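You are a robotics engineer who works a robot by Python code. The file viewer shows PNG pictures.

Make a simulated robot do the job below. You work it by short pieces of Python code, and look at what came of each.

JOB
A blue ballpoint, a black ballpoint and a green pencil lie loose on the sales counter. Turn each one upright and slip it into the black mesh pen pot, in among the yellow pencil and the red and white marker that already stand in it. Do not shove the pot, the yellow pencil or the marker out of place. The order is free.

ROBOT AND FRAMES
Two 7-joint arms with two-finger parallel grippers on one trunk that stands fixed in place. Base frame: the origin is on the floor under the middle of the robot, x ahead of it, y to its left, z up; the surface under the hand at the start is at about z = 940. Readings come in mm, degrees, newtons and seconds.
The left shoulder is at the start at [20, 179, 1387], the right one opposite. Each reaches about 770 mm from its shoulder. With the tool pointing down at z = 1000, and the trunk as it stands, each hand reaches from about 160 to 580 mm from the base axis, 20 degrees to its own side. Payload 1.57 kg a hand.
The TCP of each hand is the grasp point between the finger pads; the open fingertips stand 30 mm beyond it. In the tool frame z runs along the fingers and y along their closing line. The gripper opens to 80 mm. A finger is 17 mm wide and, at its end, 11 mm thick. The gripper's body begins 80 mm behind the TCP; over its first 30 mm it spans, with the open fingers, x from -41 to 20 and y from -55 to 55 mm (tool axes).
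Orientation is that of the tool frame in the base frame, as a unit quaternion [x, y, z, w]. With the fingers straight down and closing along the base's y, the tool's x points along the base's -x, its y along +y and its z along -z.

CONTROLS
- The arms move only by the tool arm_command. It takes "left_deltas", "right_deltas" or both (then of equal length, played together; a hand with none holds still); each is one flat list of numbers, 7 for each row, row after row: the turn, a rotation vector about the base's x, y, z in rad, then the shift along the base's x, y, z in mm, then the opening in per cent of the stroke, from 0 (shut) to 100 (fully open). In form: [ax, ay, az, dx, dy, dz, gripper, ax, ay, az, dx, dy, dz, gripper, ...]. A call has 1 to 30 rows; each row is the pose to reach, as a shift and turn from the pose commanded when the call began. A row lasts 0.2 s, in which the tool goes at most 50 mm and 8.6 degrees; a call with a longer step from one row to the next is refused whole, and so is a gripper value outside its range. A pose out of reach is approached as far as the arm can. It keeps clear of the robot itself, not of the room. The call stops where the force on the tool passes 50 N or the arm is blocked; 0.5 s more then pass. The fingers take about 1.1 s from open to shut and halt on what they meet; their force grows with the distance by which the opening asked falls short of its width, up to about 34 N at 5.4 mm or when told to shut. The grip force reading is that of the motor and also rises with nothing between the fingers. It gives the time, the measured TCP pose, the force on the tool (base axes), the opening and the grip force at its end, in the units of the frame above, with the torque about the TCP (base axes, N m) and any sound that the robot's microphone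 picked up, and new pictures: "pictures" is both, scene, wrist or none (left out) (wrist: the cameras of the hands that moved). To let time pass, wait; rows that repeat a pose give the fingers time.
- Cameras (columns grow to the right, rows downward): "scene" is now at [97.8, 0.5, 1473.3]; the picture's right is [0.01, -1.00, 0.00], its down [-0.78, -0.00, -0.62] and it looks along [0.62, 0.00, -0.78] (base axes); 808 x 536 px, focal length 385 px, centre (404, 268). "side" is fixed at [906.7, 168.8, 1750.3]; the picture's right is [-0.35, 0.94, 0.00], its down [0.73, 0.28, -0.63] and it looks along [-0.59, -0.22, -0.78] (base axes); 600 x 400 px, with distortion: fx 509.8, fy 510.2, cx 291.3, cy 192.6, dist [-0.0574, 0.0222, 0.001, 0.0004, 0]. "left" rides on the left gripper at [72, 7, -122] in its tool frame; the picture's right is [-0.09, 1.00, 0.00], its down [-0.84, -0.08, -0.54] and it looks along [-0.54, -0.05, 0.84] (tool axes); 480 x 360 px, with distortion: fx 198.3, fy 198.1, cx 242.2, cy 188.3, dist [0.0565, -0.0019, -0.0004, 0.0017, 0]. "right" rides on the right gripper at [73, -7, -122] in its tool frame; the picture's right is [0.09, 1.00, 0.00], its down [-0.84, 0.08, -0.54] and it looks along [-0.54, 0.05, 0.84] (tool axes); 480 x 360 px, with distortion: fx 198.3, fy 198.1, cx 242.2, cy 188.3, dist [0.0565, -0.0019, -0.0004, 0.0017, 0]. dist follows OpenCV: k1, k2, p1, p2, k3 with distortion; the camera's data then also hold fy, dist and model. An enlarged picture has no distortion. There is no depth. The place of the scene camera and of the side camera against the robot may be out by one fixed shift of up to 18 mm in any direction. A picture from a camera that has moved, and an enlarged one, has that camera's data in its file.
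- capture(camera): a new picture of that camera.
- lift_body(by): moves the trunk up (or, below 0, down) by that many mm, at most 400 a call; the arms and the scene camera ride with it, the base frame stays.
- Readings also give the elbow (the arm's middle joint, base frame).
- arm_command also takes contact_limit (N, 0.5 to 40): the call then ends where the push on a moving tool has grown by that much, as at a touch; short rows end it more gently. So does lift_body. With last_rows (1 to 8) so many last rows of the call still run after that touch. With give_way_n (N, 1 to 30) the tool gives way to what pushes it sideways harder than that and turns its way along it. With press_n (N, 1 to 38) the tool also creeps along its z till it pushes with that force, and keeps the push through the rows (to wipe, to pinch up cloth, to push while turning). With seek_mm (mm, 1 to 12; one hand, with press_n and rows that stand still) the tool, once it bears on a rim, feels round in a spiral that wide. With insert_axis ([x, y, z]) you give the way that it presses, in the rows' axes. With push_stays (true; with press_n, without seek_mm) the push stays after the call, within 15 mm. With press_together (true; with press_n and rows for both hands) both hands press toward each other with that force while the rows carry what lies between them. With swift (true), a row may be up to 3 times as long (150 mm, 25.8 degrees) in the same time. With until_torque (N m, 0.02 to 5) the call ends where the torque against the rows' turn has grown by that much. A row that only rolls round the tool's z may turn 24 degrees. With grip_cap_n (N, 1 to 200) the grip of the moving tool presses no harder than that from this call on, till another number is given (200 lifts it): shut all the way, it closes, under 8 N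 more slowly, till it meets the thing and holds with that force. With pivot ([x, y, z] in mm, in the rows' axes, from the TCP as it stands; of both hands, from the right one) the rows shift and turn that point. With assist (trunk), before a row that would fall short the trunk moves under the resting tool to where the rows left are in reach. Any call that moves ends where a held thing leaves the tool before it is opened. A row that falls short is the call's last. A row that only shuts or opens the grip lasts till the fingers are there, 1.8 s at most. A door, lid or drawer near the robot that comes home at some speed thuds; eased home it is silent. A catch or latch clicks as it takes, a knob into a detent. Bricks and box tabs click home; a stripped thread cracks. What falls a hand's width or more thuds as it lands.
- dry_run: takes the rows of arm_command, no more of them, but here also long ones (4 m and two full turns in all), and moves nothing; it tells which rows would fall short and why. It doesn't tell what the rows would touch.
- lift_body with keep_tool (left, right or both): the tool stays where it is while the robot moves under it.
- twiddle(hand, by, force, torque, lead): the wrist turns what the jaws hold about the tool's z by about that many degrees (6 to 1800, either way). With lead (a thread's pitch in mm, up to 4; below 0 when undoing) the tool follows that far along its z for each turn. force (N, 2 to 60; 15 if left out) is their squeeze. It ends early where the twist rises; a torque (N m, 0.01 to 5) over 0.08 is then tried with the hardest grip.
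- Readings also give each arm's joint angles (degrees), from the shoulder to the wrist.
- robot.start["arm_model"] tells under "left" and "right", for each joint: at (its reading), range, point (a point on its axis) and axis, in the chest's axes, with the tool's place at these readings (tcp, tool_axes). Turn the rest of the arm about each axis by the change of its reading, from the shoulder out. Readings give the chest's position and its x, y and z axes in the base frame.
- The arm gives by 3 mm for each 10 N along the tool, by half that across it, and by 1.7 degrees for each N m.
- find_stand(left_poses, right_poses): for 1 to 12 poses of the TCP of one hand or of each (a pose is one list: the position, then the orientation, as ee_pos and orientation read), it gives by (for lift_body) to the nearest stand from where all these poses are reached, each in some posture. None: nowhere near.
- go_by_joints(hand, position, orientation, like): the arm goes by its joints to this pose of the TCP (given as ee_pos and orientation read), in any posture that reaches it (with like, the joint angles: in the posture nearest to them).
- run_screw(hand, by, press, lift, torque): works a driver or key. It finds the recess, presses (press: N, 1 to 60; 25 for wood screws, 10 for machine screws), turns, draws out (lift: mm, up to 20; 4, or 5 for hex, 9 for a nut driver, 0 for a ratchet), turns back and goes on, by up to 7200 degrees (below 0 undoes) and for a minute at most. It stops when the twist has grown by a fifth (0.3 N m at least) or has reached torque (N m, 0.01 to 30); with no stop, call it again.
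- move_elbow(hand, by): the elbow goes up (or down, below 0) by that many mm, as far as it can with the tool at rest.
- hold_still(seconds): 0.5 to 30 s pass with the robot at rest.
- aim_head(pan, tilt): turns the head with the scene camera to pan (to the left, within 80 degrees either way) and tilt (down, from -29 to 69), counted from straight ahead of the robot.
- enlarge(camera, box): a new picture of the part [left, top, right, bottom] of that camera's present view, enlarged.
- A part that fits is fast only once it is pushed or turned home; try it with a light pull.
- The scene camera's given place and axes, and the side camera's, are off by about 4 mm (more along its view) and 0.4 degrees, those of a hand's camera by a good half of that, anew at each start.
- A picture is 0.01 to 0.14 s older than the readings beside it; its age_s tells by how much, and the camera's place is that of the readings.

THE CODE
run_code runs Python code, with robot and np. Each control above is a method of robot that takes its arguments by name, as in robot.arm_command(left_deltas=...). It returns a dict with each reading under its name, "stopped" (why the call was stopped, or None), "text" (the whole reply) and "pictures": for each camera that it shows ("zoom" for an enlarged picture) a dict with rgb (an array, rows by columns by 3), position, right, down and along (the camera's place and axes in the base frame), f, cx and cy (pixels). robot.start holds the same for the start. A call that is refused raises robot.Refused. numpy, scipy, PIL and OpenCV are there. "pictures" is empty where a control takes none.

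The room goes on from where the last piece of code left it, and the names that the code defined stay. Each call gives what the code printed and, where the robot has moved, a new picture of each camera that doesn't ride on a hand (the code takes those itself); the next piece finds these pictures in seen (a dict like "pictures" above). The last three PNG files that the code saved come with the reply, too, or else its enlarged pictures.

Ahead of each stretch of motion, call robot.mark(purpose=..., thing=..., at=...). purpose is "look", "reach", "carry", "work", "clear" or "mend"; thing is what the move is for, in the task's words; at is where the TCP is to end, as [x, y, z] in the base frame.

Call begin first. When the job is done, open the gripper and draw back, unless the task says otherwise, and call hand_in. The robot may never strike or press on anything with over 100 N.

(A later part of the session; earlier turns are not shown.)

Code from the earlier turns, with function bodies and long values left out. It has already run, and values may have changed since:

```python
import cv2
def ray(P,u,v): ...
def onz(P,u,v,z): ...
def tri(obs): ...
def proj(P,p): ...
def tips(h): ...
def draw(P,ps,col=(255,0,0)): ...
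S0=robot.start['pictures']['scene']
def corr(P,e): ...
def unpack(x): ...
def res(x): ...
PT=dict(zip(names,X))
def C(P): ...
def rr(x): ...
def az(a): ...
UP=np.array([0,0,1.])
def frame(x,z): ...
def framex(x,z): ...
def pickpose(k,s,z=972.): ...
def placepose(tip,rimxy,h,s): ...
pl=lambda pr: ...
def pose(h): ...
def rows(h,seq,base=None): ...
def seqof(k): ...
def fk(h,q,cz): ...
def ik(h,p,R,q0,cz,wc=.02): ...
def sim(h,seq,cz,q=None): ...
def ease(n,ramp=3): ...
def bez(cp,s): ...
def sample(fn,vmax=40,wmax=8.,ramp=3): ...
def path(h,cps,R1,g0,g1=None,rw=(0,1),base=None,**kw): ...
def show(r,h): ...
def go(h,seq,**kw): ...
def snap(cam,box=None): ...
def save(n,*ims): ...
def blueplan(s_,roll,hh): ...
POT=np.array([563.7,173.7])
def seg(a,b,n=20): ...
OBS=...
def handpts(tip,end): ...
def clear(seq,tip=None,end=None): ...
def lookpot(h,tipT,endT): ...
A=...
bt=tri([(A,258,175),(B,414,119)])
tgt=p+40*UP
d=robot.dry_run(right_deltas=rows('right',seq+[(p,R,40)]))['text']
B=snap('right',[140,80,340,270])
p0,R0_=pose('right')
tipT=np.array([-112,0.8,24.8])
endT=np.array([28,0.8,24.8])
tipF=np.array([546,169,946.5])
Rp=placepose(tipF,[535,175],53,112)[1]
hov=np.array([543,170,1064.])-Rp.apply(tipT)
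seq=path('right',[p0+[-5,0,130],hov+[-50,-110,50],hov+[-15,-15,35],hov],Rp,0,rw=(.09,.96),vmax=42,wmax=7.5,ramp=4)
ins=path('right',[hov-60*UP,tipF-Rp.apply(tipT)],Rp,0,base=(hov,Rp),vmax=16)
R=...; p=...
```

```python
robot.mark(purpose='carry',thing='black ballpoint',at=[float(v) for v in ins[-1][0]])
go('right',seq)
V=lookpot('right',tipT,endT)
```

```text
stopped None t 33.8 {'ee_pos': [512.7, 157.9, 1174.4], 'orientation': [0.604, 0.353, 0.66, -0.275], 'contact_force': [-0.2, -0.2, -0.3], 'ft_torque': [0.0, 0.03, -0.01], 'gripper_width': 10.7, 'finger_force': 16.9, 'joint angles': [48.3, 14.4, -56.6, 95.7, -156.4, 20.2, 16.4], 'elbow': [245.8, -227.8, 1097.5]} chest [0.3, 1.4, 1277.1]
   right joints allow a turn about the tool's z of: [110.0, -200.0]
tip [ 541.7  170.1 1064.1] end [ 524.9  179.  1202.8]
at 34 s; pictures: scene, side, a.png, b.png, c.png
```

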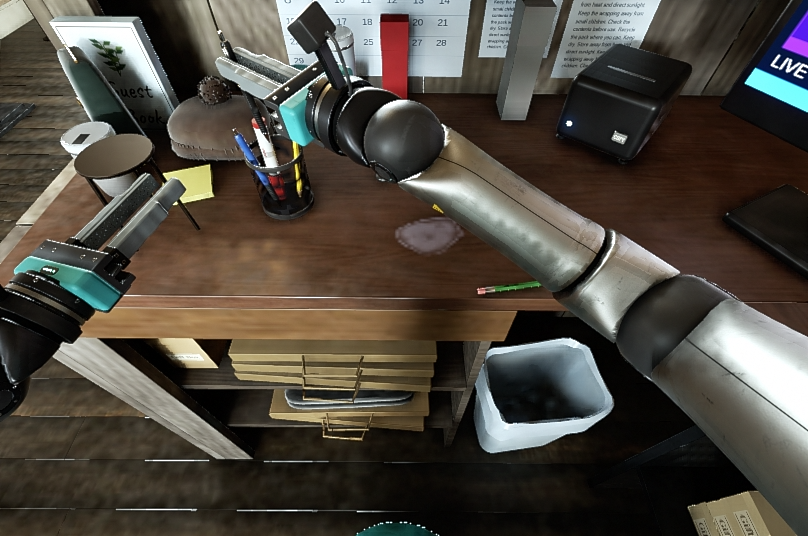

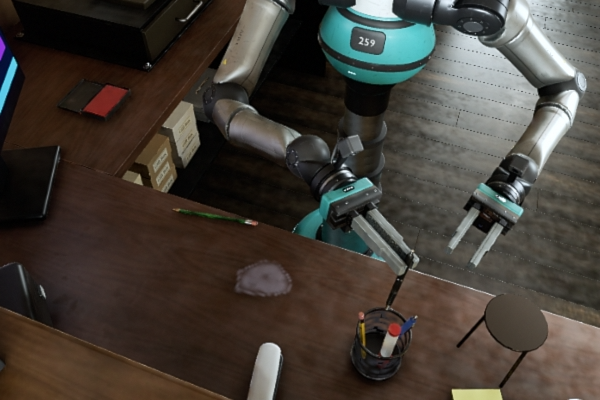

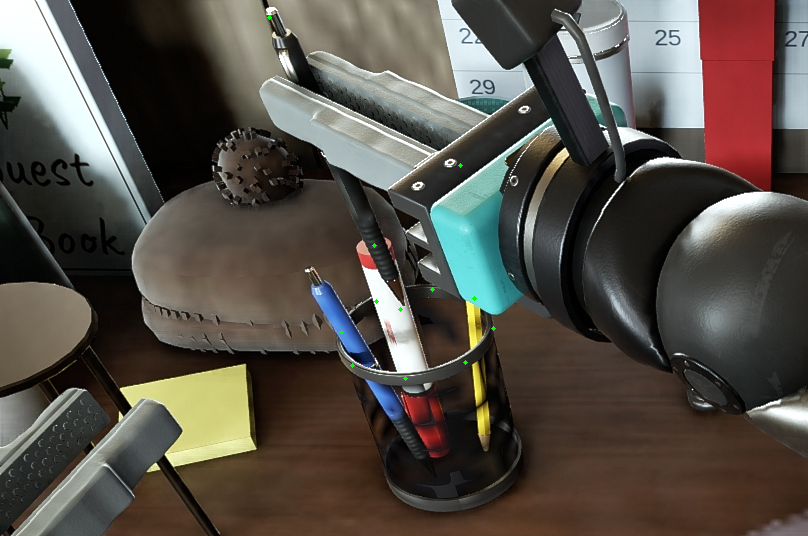

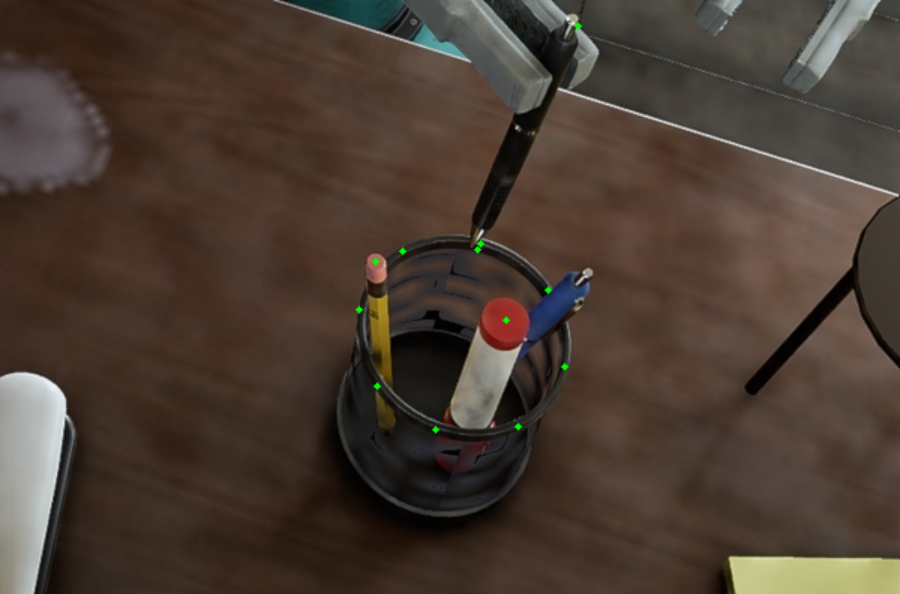

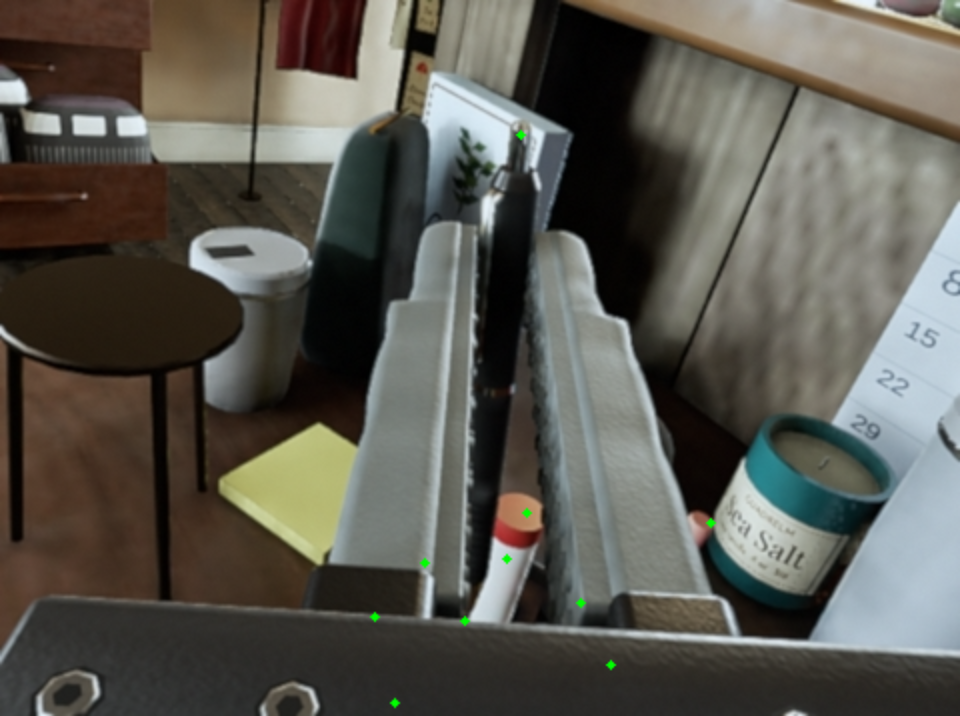

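```python
p0,_=pose('right');fin=np.array([545.5,170,946.5])-Rp.apply(tipT)
seq=path('right',[p0-60*UP,fin],Rp,0,vmax=16,ramp=3)
d=robot.dry_run(right_deltas=rows('right',seq))['text'];print(len(seq),d)
if d.startswith('every'):
    go('right',seq)
    V=lookpot('right',tipT,endT)
```

```text
10 every row is in reach
stopped None t 36.1 {'ee_pos': [517.6, 157.8, 1057.5], 'orientation': [0.604, 0.353, 0.659, -0.276], 'contact_force': [0.2, -0.2, 0.1], 'ft_torque': [0.02, 0.02, -0.02], 'gripper_width': 10.7, 'finger_force': 16.8, 'joint angles': [39.3, 11.7, -59.7, 80.1, -139.8, 1.7, -9.0], 'elbow': [217.6, -215.1, 1060.4]} chest [0.4, 1.4, 1277.6]
   right joints allow a turn about the tool's z of: [190.0, -190.0]
tip [546.4 170.1 947.1] end [ 529.8  178.9 1085.9]
at 36 s; pictures: scene, side, a.png, b.png, c.png
```

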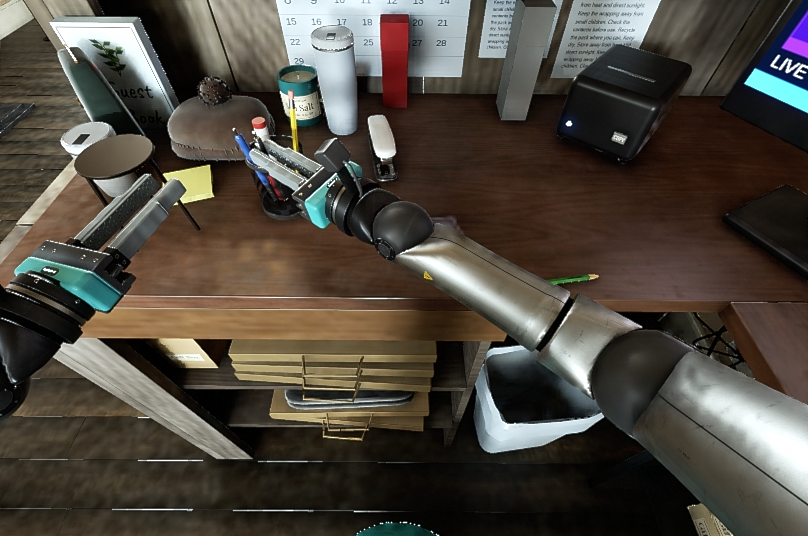

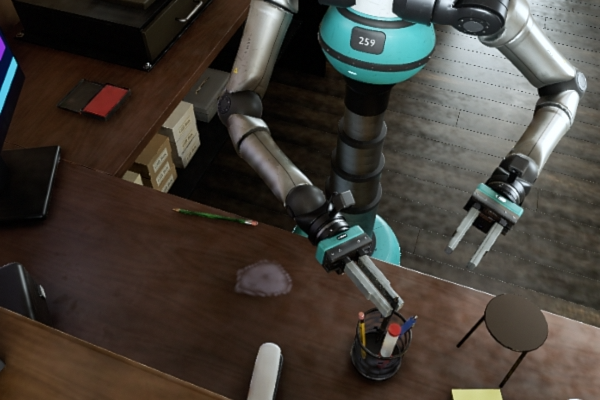

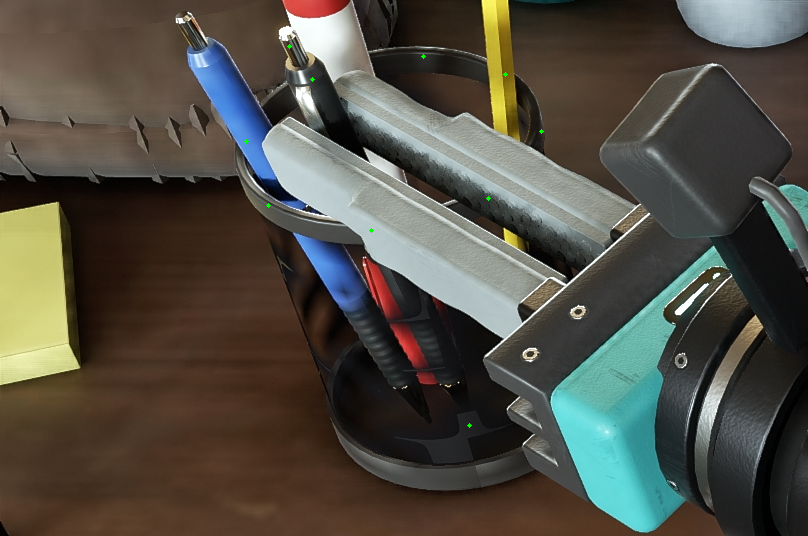

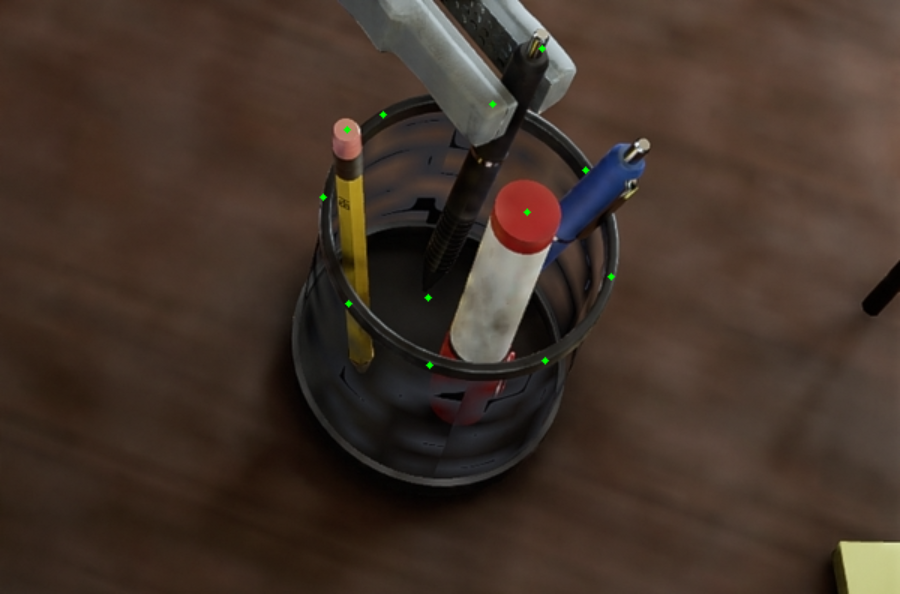

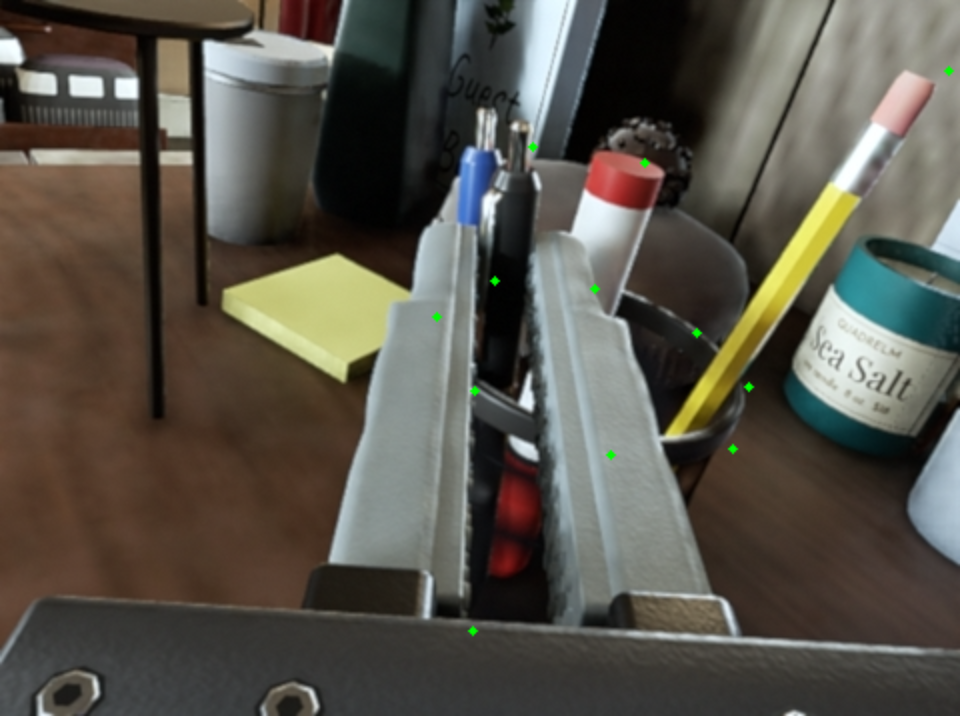

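```python
p0,R0_=pose('right');zt=R0_.apply([0,0,1]);p1=p0-3.5*UP
back=p1-zt*48+8*UP
seq=[(p1,R0_,0),(p1,R0_,24),(p1,R0_,36)]+path('right',[p1-zt*25,back],R0_,36,base=(p1,R0_),vmax=20,ramp=2)
clear(seq)
d=robot.dry_run(right_deltas=rows('right',seq))['text'];print(len(seq),d)
if d.startswith('every'):
    robot.mark(purpose='clear',thing='black ballpoint',at=[float(v) for v in back])
    go('right',seq)
    A=snap('scene',[205,80,345,230]);B=snap('side',[320,285,450,390]);Cc=snap('side',[160,180,280,255])
    save('a.png',A['rgb']);save('b.png',B['rgb']);save('c.png',draw(Cc,[PT[k] for k in('green_tip','green_end')]))
```

```text
{'yellow': [33.0, 56.0], 'marker': [18.0, 48.0], 'rim': [9.0, 13.0], 'stool': [108.0, 139.0], 'stapler': [68.0, 139.0], 'blue': [23.0, 44.0], 'table': [63.0, 114.0]}
7 every row is in reach
stopped None t 38.2 {'ee_pos': [487.6, 117.0, 1060.3], 'orientation': [0.604, 0.354, 0.66, -0.274], 'contact_force': [0.0, 0.6, 0.3], 'ft_torque': [0.04, -0.03, 0.01], 'gripper_width': 28.7, 'finger_force': 0.1, 'joint angles': [32.6, 19.5, -55.3, 92.9, -140.0, 5.5, -10.3], 'elbow': [186.0, -255.9, 1048.1]} chest [0.4, 1.3, 1277.6]
   right joints allow a turn about the tool's z of: [170.0, -180.0]
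at 38 s; pictures: scene, side, a.png, b.png, c.png
```

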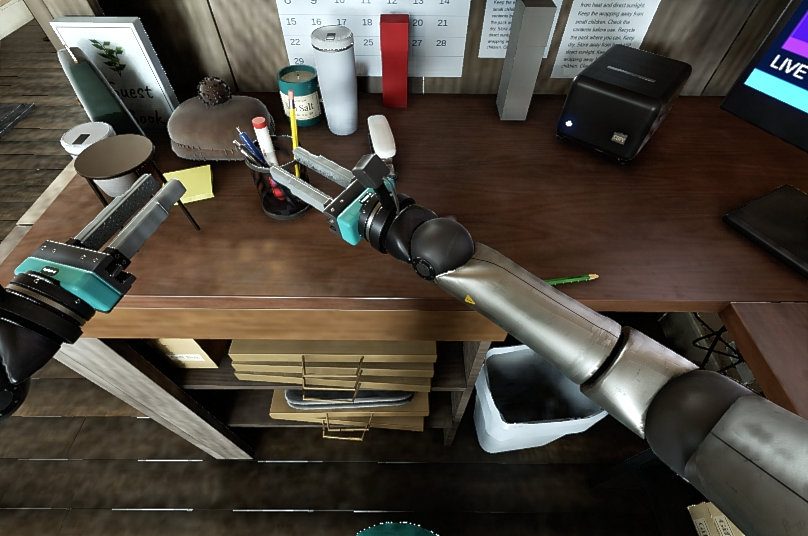

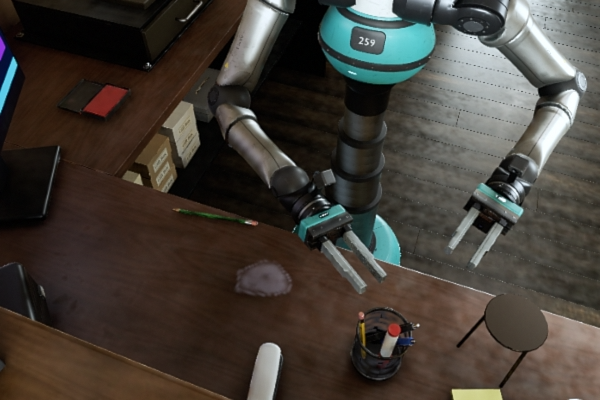

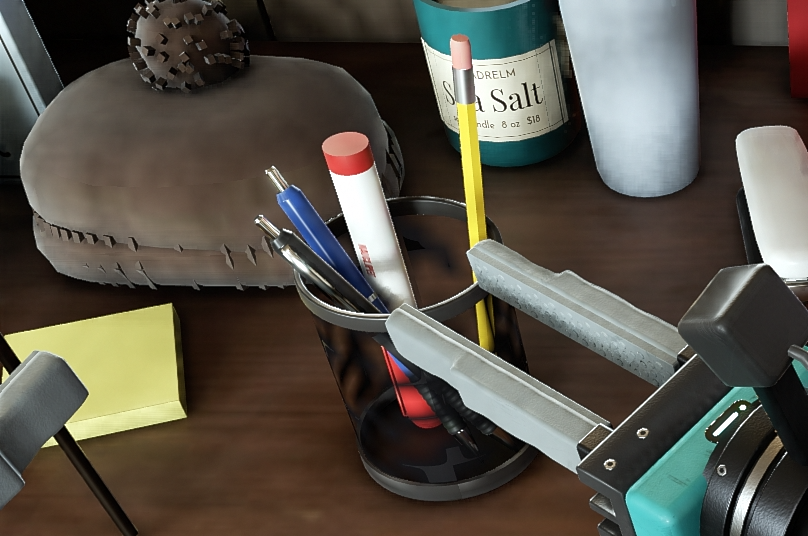

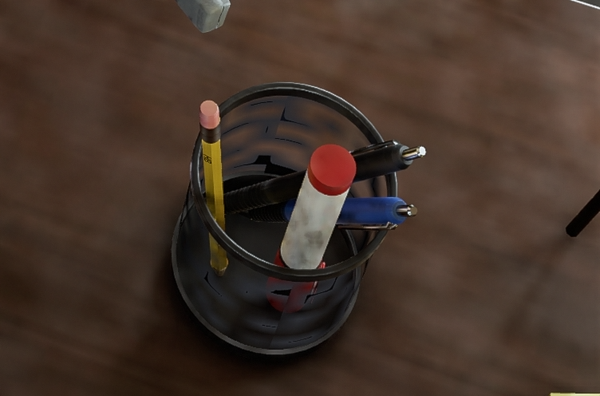

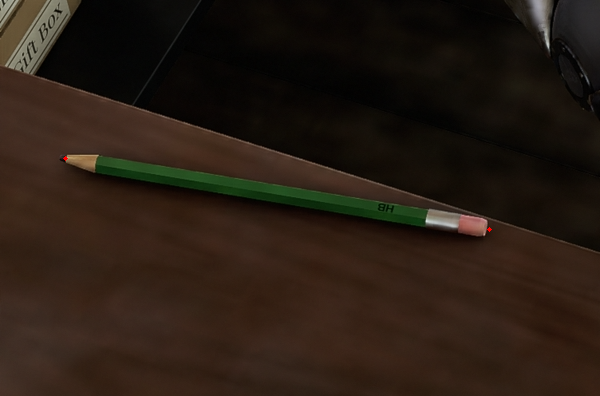

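```python
p,R=pickpose('green',129,970.5);tgt=p+40*UP;p0,R0_=pose('right')
seq=path('right',[p0+[-40,-70,25],tgt+[10,35,70],tgt],R,36,rw=(0.02,.92),vmax=42,wmax=7.5)
clear(seq)
d=robot.dry_run(right_deltas=rows('right',seq+[(p,R,36)]))['text'];print(len(seq),d)
if d.startswith('every'):
    robot.mark(purpose='reach',thing='green pencil',at=[float(v) for v in p])
    go('right',seq)
    A=snap('scene',[205,80,345,230]);Bs=snap('side',[340,295,440,385])
    B=snap('right',[130,40,350,280])
    ps=[PT['green_tip']-UP,PT['green_end']-UP,np.r_[pose('right')[0][:2],944]]
    save('a.png',A['rgb']);save('b.png',cv2.resize(Bs['rgb'],None,fx=1.5,fy=1.5));save('c.png',cv2.resize(draw(B,ps),None,fx=2,fy=2))
```

```text
{'yellow': [62.0, 94.0], 'marker': [74.0, 102.0], 'rim': [33.0, 60.0], 'stool': [153.0, 185.0], 'stapler': [95.0, 137.0], 'blue': [77.0, 102.0], 'table': [40.0, 70.0]}
17 every row is in reach
stopped None t 42.0 {'ee_pos': [397.4, -149.8, 1011.6], 'orientation': [0.648, 0.762, -0.001, -0.001], 'contact_force': [-0.3, -0.5, 0.4], 'ft_torque': [-0.01, 0.0, 0.02], 'gripper_width': 28.7, 'finger_force': 0.1, 'joint angles': [76.7, 45.7, -83.7, 106.1, -99.6, 89.5, -39.2], 'elbow': [237.6, -368.2, 1228.5]} chest [0.3, 1.3, 1277.1]
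   right joints allow a turn about the tool's z of: [210.0, -130.0]
at 42 s; pictures: scene, side, a.png, b.png, c.png
```

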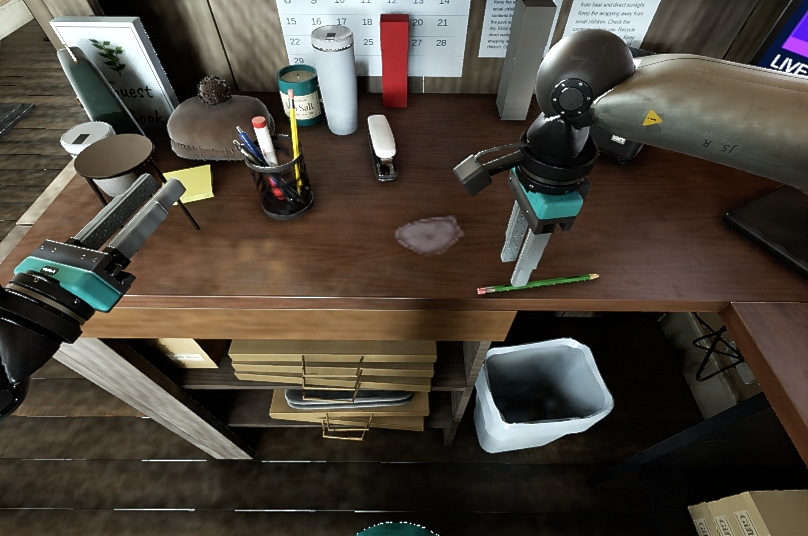

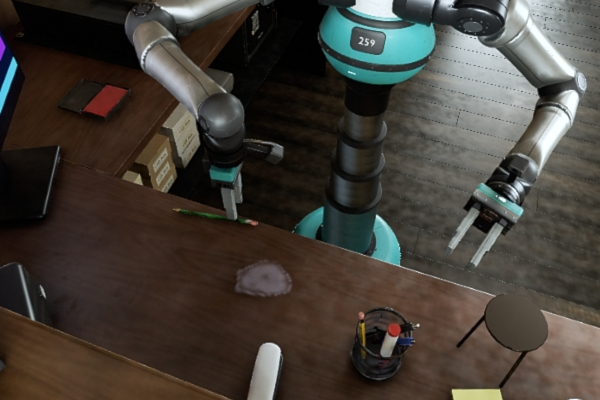

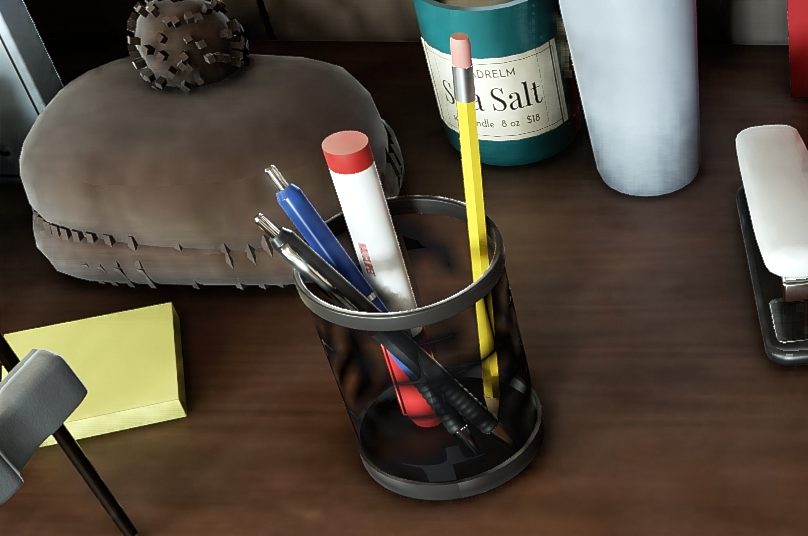

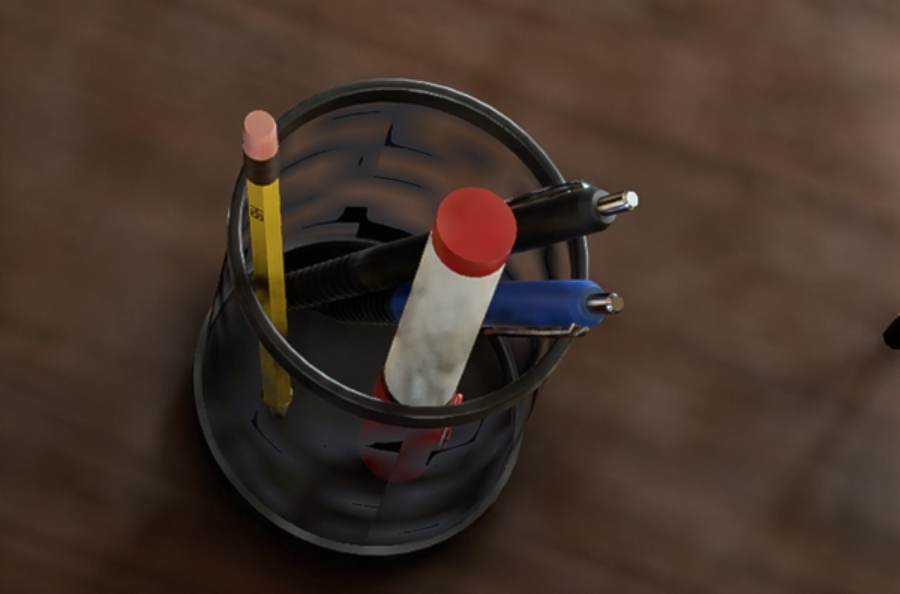

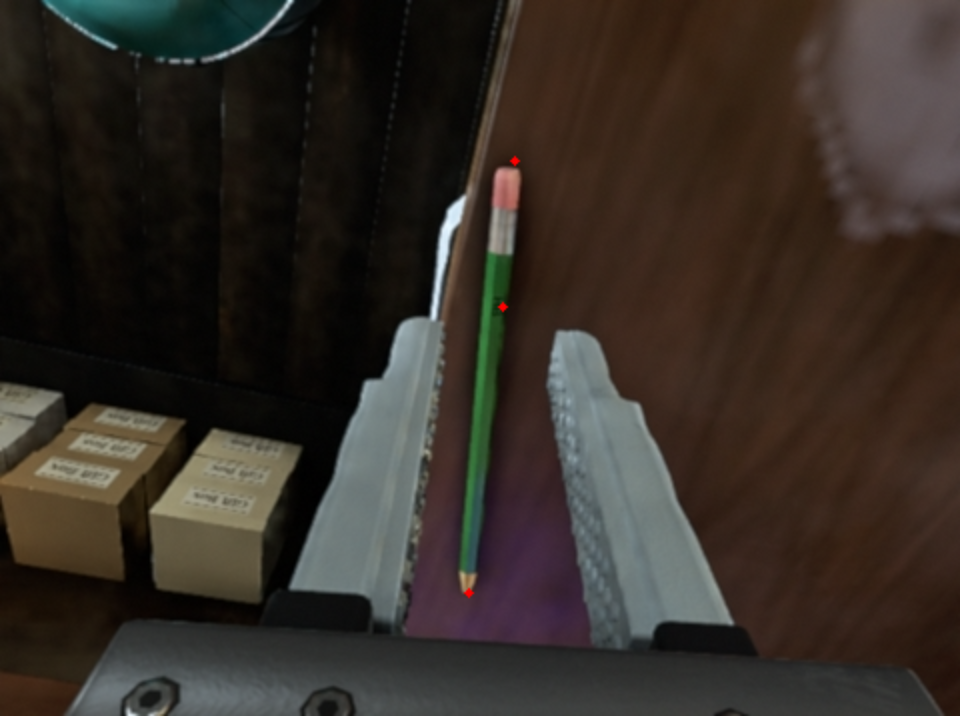

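```python
kt=tri([(A,258,217),(Bs,632/1.5,199/1.5)]);bt=tri([(A,269,169),(Bs,617/1.5,303/1.5)])
kb=onz(A,512,445,944);bb=onz(A,477,454,944);print('black',kt,kb,'blue',bt,bb)
OBS['blue']=(seg(bb,bt[0],50),5.5);OBS['black']=(seg(kb,kt[0],50),5.5)
for a,b in((kt[0],kb),(bt[0],bb)):print('lean',np.degrees(np.arccos((a-b)[2]/np.linalg.norm(a-b))),np.linalg.norm(a-b))
PT['green_end']=onz(B,254,84,944);PT['green_tip']=onz(B,233.3,298.5,944);print(PT['green_end'],PT['green_tip'])
p,R=pickpose('green',131,971.0)
seq=path('right',[p+18*UP,p],R,36,29,vmax=14,ramp=2)
go('right',seq)
B=snap('right',[140,60,340,270]);save('b.png',cv2.resize(B['rgb'],None,fx=2,fy=2))
```

```text
black (array([ 548.4,  217.2, 1064.3]), [0.2, 0.2]) [556.70771026 146.67781756 944.        ] blue (array([ 574.9,  218.9, 1068. ]), [0.1, 0.1]) [550.67149354 161.21772383 944.        ]
lean 30.552202838386098 139.6942599594027
lean 26.773187948108944 138.88940027681562
[ 388.50991494 -110.36826134  944.        ] [ 417.28432167 -282.13232002  944.        ]
stopped None t 43.4 {'ee_pos': [395.2, -151.8, 971.5], 'orientation': [0.648, 0.762, -0.001, -0.001], 'contact_force': [0.7, -1.1, 0.7], 'ft_torque': [0.0, -0.02, -0.01], 'gripper_width': 22.7, 'finger_force': 0.0, 'joint angles': [72.4, 45.5, -85.8, 104.1, -103.8, 85.0, -40.4], 'elbow': [234.0, -367.1, 1212.7]} chest [0.4, 1.4, 1277.1]
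   right joints allow a turn about the tool's z of: [220.0, -130.0]
at 43 s; pictures: scene, side, b.png
```

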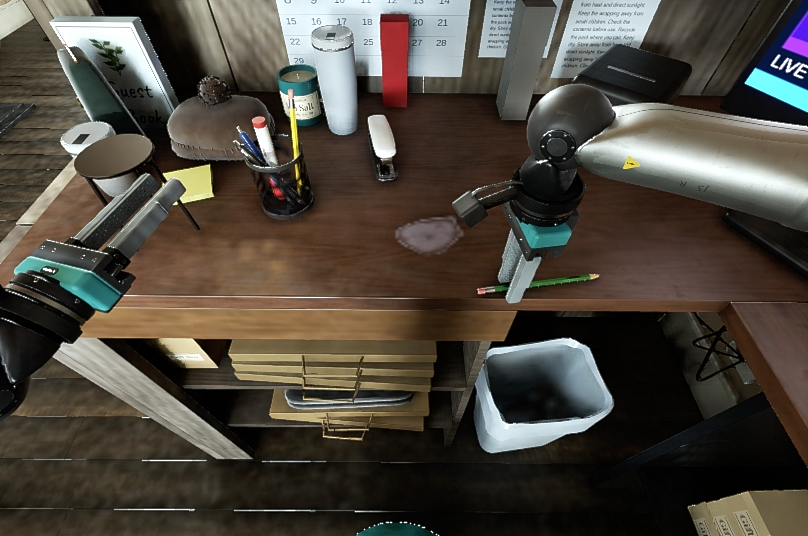

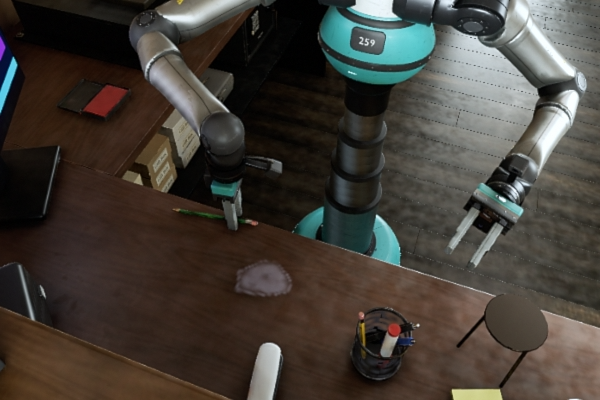

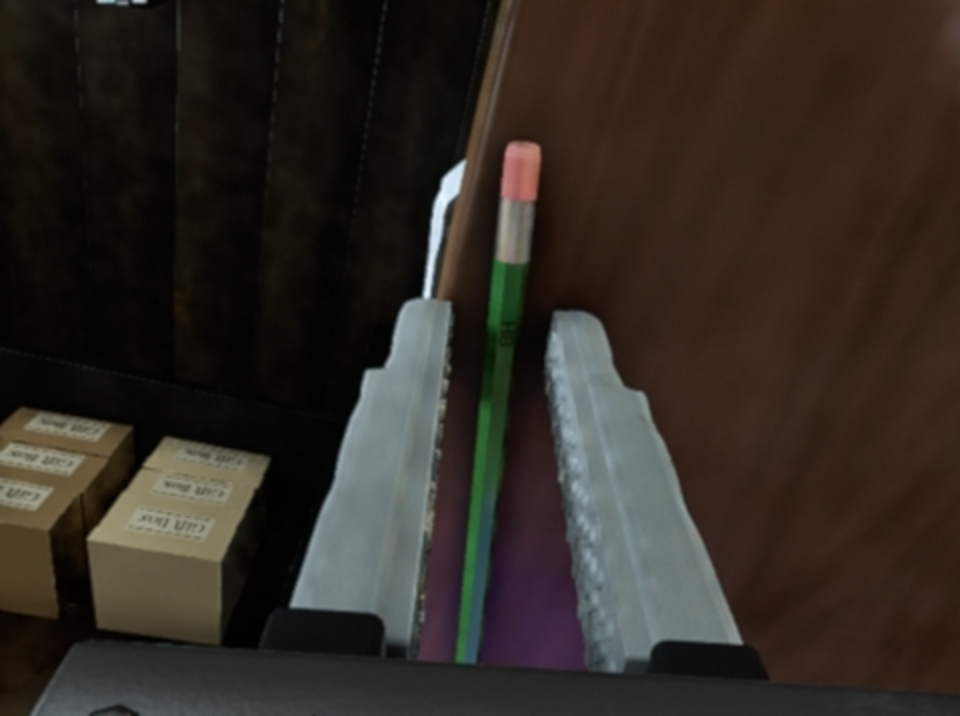

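```python
p0,R0_=pose('right');p1=p0-1.3*UP
go('right',[(p1,R0_,29),(p1,R0_,0)],grip_cap_n=18)
B=snap('right',[140,60,340,270]);save('b.png',cv2.resize(B['rgb'],None,fx=2,fy=2))
p0,R0_=pose('right')
tipT=np.array([-131.5,0,26.5]);endT=np.array([42.5,0,26.5])
# free slots: straight lines from floor to rim
best=[]
for tx in range(530,572,2):
  for ty in range(142,200,2):
    if np.hypot(tx-POT[0],ty-POT[1])>31:continue
    for a in range(160,290,10):
        rxy=POT+30*az(a)[:2];L=seg([tx,ty,945],np.r_[rxy,1038],30);lean=np.degrees(np.arctan(np.hypot(*(rxy-[tx,ty]))/93))
        if not 2<lean<16:continue
        c=min(np.linalg.norm(L[:,None]-OBS[k][0],axis=2).min()-OBS[k][1]-4 for k in('blue','black','yellow','marker'))
        best.append((round(c,1),tx,ty,a,round(lean,1)))
best.sort(reverse=True);print(best[:25])
```

```text
stopped None t 44.7 {'ee_pos': [395.2, -151.6, 971.4], 'orientation': [0.646, 0.763, 0.0, 0.001], 'contact_force': [-1.9, -0.9, 5.4], 'ft_torque': [0.0, 0.04, 0.0], 'gripper_width': 6.6, 'finger_force': 24.2, 'joint angles': [72.4, 45.5, -85.8, 104.1, -104.0, 84.9, -40.7], 'elbow': [235.9, -364.6, 1213.5]} chest [-0.1, 1.5, 1277.1]
   right joints allow a turn about the tool's z of: [230.0, -130.0]
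[(np.float64(10.1), 534, 174, 190, np.float64(3.4)), (np.float64(10.0), 534, 176, 190, np.float64(4.6)), (np.float64(10.0), 534, 172, 190, np.float64(2.2)), (np.float64(9.9), 534, 178, 190, np.float64(5.8)), (np.float64(9.9), 534, 178, 180, np.float64(2.7)), (np.float64(9.8), 534, 180, 190, np.float64(7.1)), (np.float64(9.8), 534, 180, 180, np.float64(3.9)), (np.float64(9.8), 534, 174, 200, np.float64(6.5)), (np.float64(9.7), 534, 182, 190, np.float64(8.3)), (np.float64(9.7), 534, 182, 180, np.float64(5.1)), (np.float64(9.7), 534, 176, 200, np.float64(7.7)), (np.float64(9.7), 534, 172, 200, np.float64(5.3)), (np.float64(9.6), 534, 172, 170, np.float64(4.3)), (np.float64(9.5), 534, 178, 200, np.float64(8.9)), (np.float64(9.5), 534, 174, 170, np.float64(3.0)), (np.float64(9.4), 534, 180, 200, np.float64(10.1)), (np.float64(9.3), 534, 182, 200, np.float64(11.3)), (np.float64(9.3), 534, 170, 180, np.float64(2.3)), (np.float64(9.3), 534, 170, 170, np.float64(5.5)), (np.float64(9.2), 534, 172, 210, np.float64(8.4)), (np.float64(9.2), 534, 170, 200, np.float64(4.1)), (np.float64(9.1), 534, 174, 210, np.float64(9.6)), (np.float64(9.0), 536, 178, 180, np.float64(3.0)), (np.float64(9.0), 536, 176, 190, np.float64(4.8)), (np.float64(9.0), 536, 176, 180, np.float64(2.0))]
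at 45 s; pictures: scene, side, b.png
```

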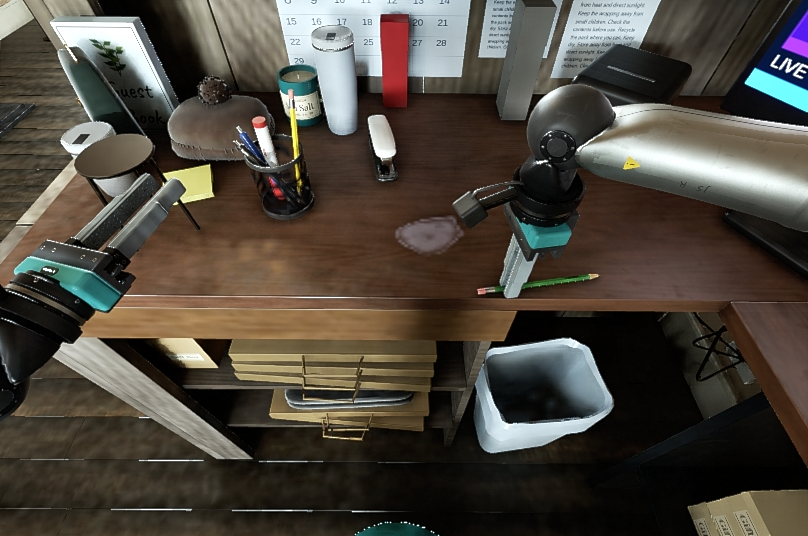

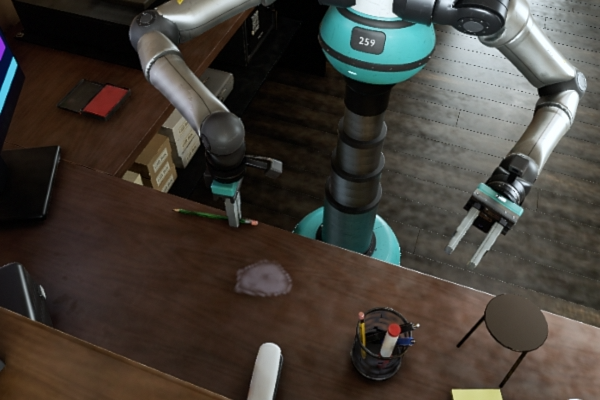

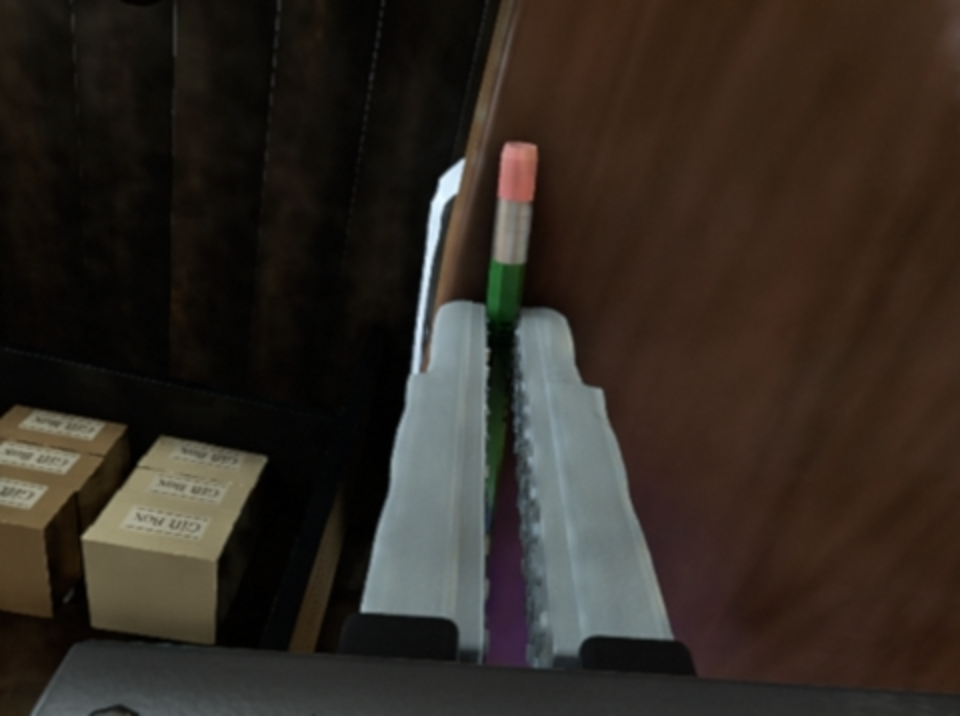

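```python
tipF=np.array([540.5,158,945.5]);Rf=placepose(tipF,[537.5,188],53,131)[1]
Rh=placepose(np.array([540,170,945.]),[539,184],53,131)[1]
hov=np.array([541,176,1064.])-Rh.apply(tipT)
seq=path('right',[p0+[0,0,140],hov+[-55,-100,45],hov+[-15,-15,35],hov],Rh,0,rw=(.09,.96),vmax=42,wmax=7.5,ramp=4)
ins=path('right',[tipF-Rf.apply(tipT)],Rf,0,base=(hov,Rh),vmax=15)
clear(seq,tipT,endT);clear(ins,tipT,endT)
for p,R,g in seq[:5]+ins:print(p.round(),(p+R.apply(tipT)).round())
d=robot.dry_run(right_deltas=rows('right',seq+ins[-1:]))['text'];print(len(seq),d)
if d.startswith('every'):
    robot.mark(purpose='carry',thing='green pencil',at=[float(v) for v in ins[-1][0]])
    go('right',seq)
    V=lookpot('right',tipT,endT)
```

```text
{'yellow': [86.0, 43.0], 'marker': [99.0, 19.0], 'rim': [146.0, 26.0], 'stool': [144.0, 122.0], 'stapler': [179.0, 128.0], 'blue': [120.0, 37.0], 'black': [116.0, 26.0], 'table': [8.0, 12.0]}
{'yellow': [46.0, 25.0], 'marker': [9.0, 19.0], 'rim': [24.0, 3.0], 'stool': [87.0, 95.0], 'stapler': [107.0, 122.0], 'blue': [28.0, 0.0], 'black': [20.0, 4.0], 'table': [103.0, 6.0]}
[ 395. -151.  978.] [ 417. -281.  952.]
[ 396. -149.  996.] [ 418. -279.  970.]
[ 399. -141. 1024.] [ 420. -270.  996.]
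[ 404. -124. 1056.] [ 421. -250. 1016.]
[ 412. -100. 1087.] [ 425. -223. 1035.]
[ 523.  175. 1194.] [ 541.  175. 1061.]
[ 523.  175. 1185.] [ 541.  174. 1052.]
[ 523.  176. 1172.] [ 541.  172. 1040.]
[ 522.  176. 1158.] [ 541.  170. 1025.]
[ 522.  176. 1144.] [ 541.  168. 1011.]
[ 521.  177. 1130.] [541. 166. 997.]
[ 521.  177. 1115.] [541. 164. 983.]
[ 521.  178. 1101.] [541. 162. 969.]
[ 520.  178. 1088.] [541. 160. 957.]
[ 520.  179. 1080.] [541. 158. 949.]
[ 520.  179. 1076.] [540. 158. 946.]
18 every row is in reach
stopped None t 48.7 {'ee_pos': [523.2, 173.6, 1194.3], 'orientation': [0.651, 0.363, 0.612, -0.264], 'contact_force': [-0.2, 0.3, -0.5], 'ft_torque': [-0.02, 0.01, 0.01], 'gripper_width': 6.6, 'finger_force': 24.0, 'joint angles': [56.7, 11.7, -58.3, 93.7, -149.9, 31.3, 18.4], 'elbow': [270.1, -216.5, 1128.7]} chest [0.2, -0.4, 1277.8]
   right joints allow a turn about the tool's z of: [100.0, -220.0]
tip [ 540.9  174.8 1061.3] end [ 538.7  200.8 1233.4]
at 49 s; pictures: scene, side, a.png, b.png, c.png
```

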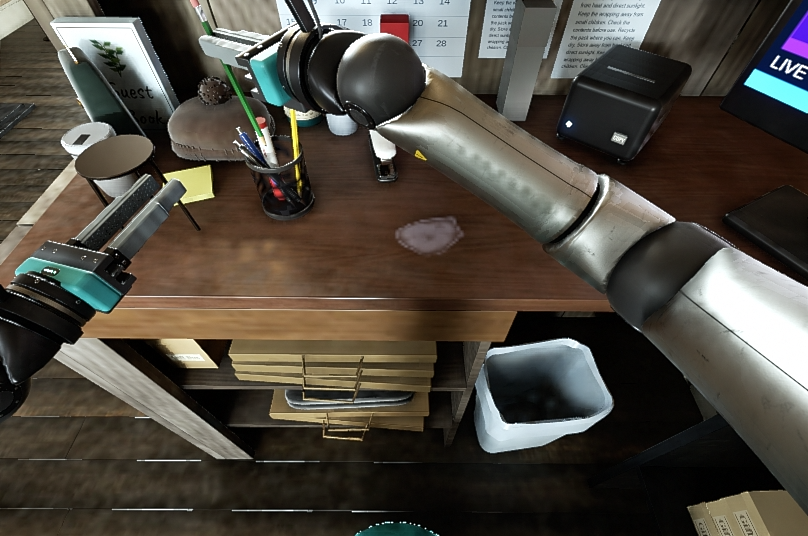

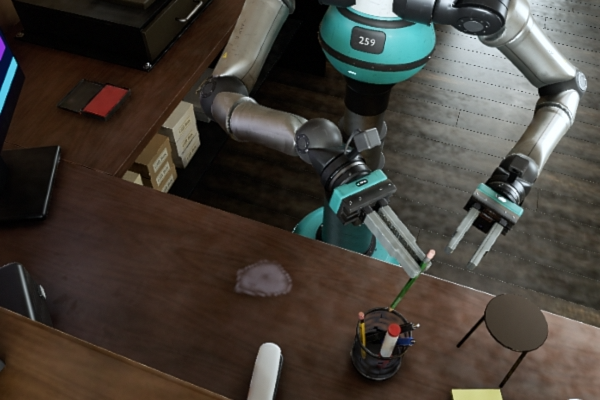

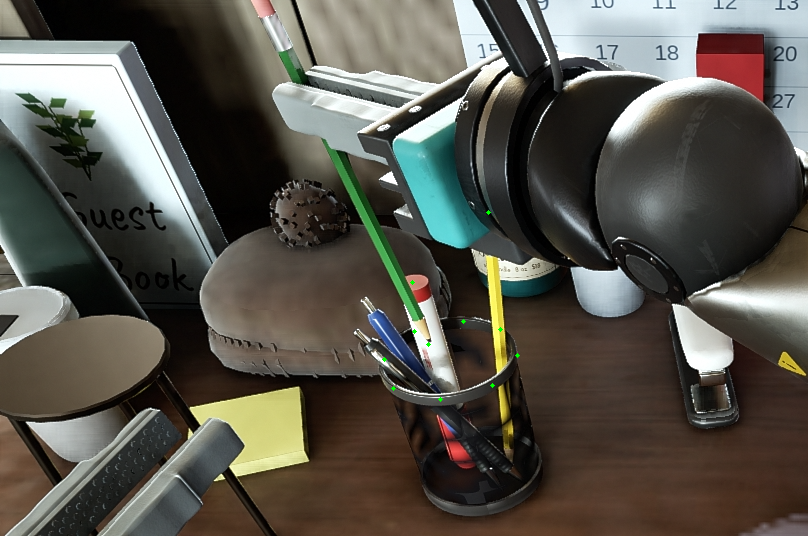

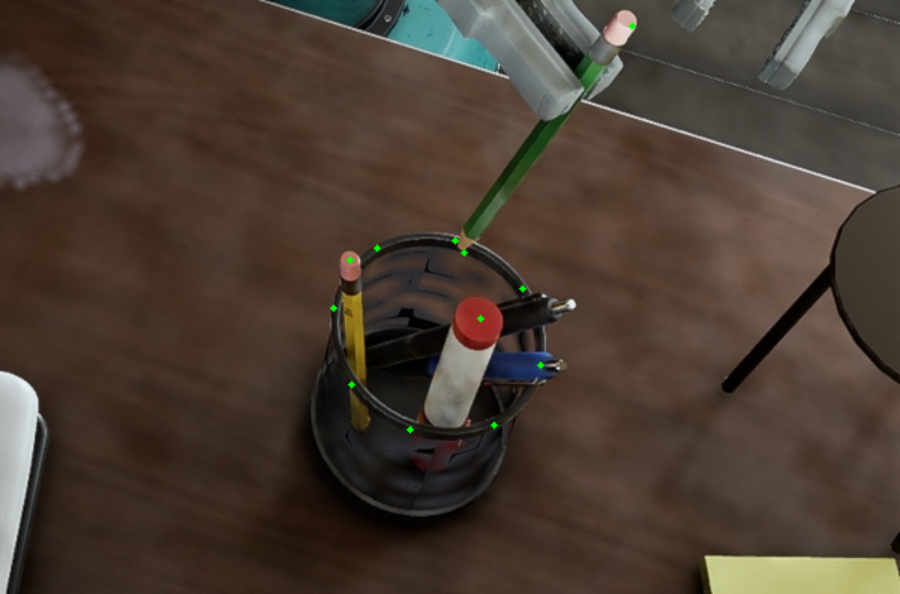

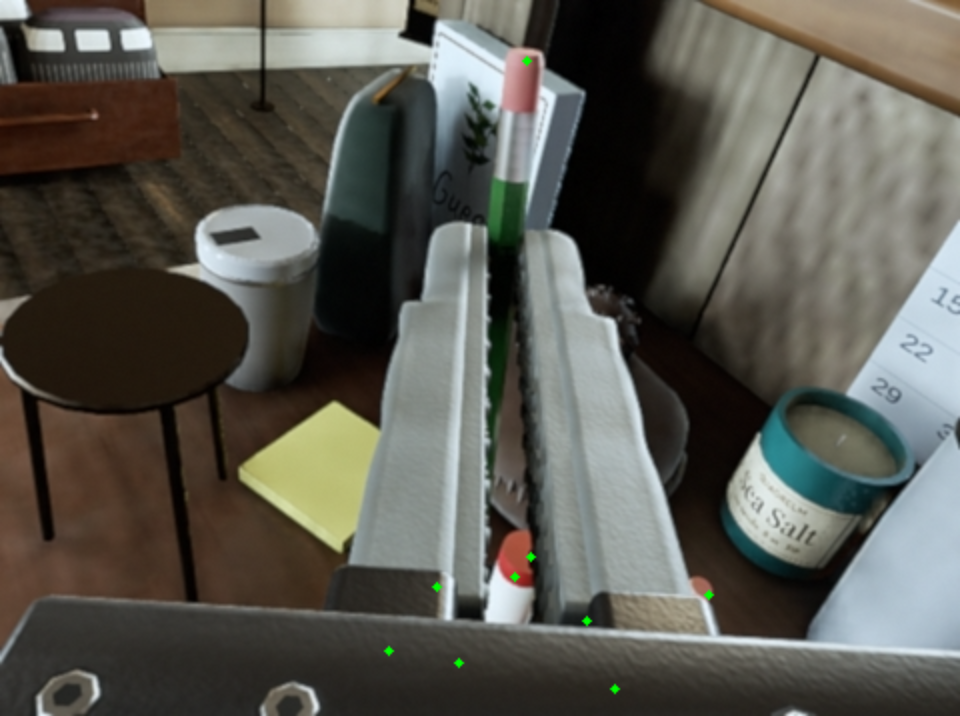

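```python
tipF=np.array([539.8,159,945.5])
ins=path('right',[tipF-Rf.apply(tipT)],Rf,0,vmax=15,ramp=4)
clear(ins,tipT,endT)
d=robot.dry_run(right_deltas=rows('right',ins))['text'];print(len(ins),d)
if d.startswith('every'):
    go('right',ins)
    V=lookpot('right',tipT,endT)
    Lp=snap('left',[170,130,320,270]);save('c.png',cv2.resize(Lp['rgb'],None,fx=2,fy=2))
```

```text
{'yellow': [47.0, 26.0], 'marker': [10.0, 20.0], 'rim': [25.0, 2.0], 'stool': [86.0, 94.0], 'stapler': [108.0, 123.0], 'blue': [27.0, 1.0], 'black': [21.0, 4.0], 'table': [103.0, 6.0]}
12 every row is in reach
stopped None t 51.6 {'ee_pos': [519.3, 178.6, 1077.0], 'orientation': [0.667, 0.406, 0.591, -0.2], 'contact_force': [-0.5, 0.2, 0.0], 'ft_torque': [0.01, 0.01, -0.01], 'gripper_width': 6.6, 'finger_force': 23.6, 'joint angles': [45.3, 8.6, -59.5, 86.8, -158.0, 27.9, 8.5], 'elbow': [237.6, -201.6, 1081.5]} chest [-0.3, 0.4, 1277.0]
   right joints allow a turn about the tool's z of: [80.0, -190.0]
tip [539.8 158.2 946. ] end [ 534.7  211.4 1111.6]
at 52 s; pictures: scene, side, a.png, b.png, c.png
```

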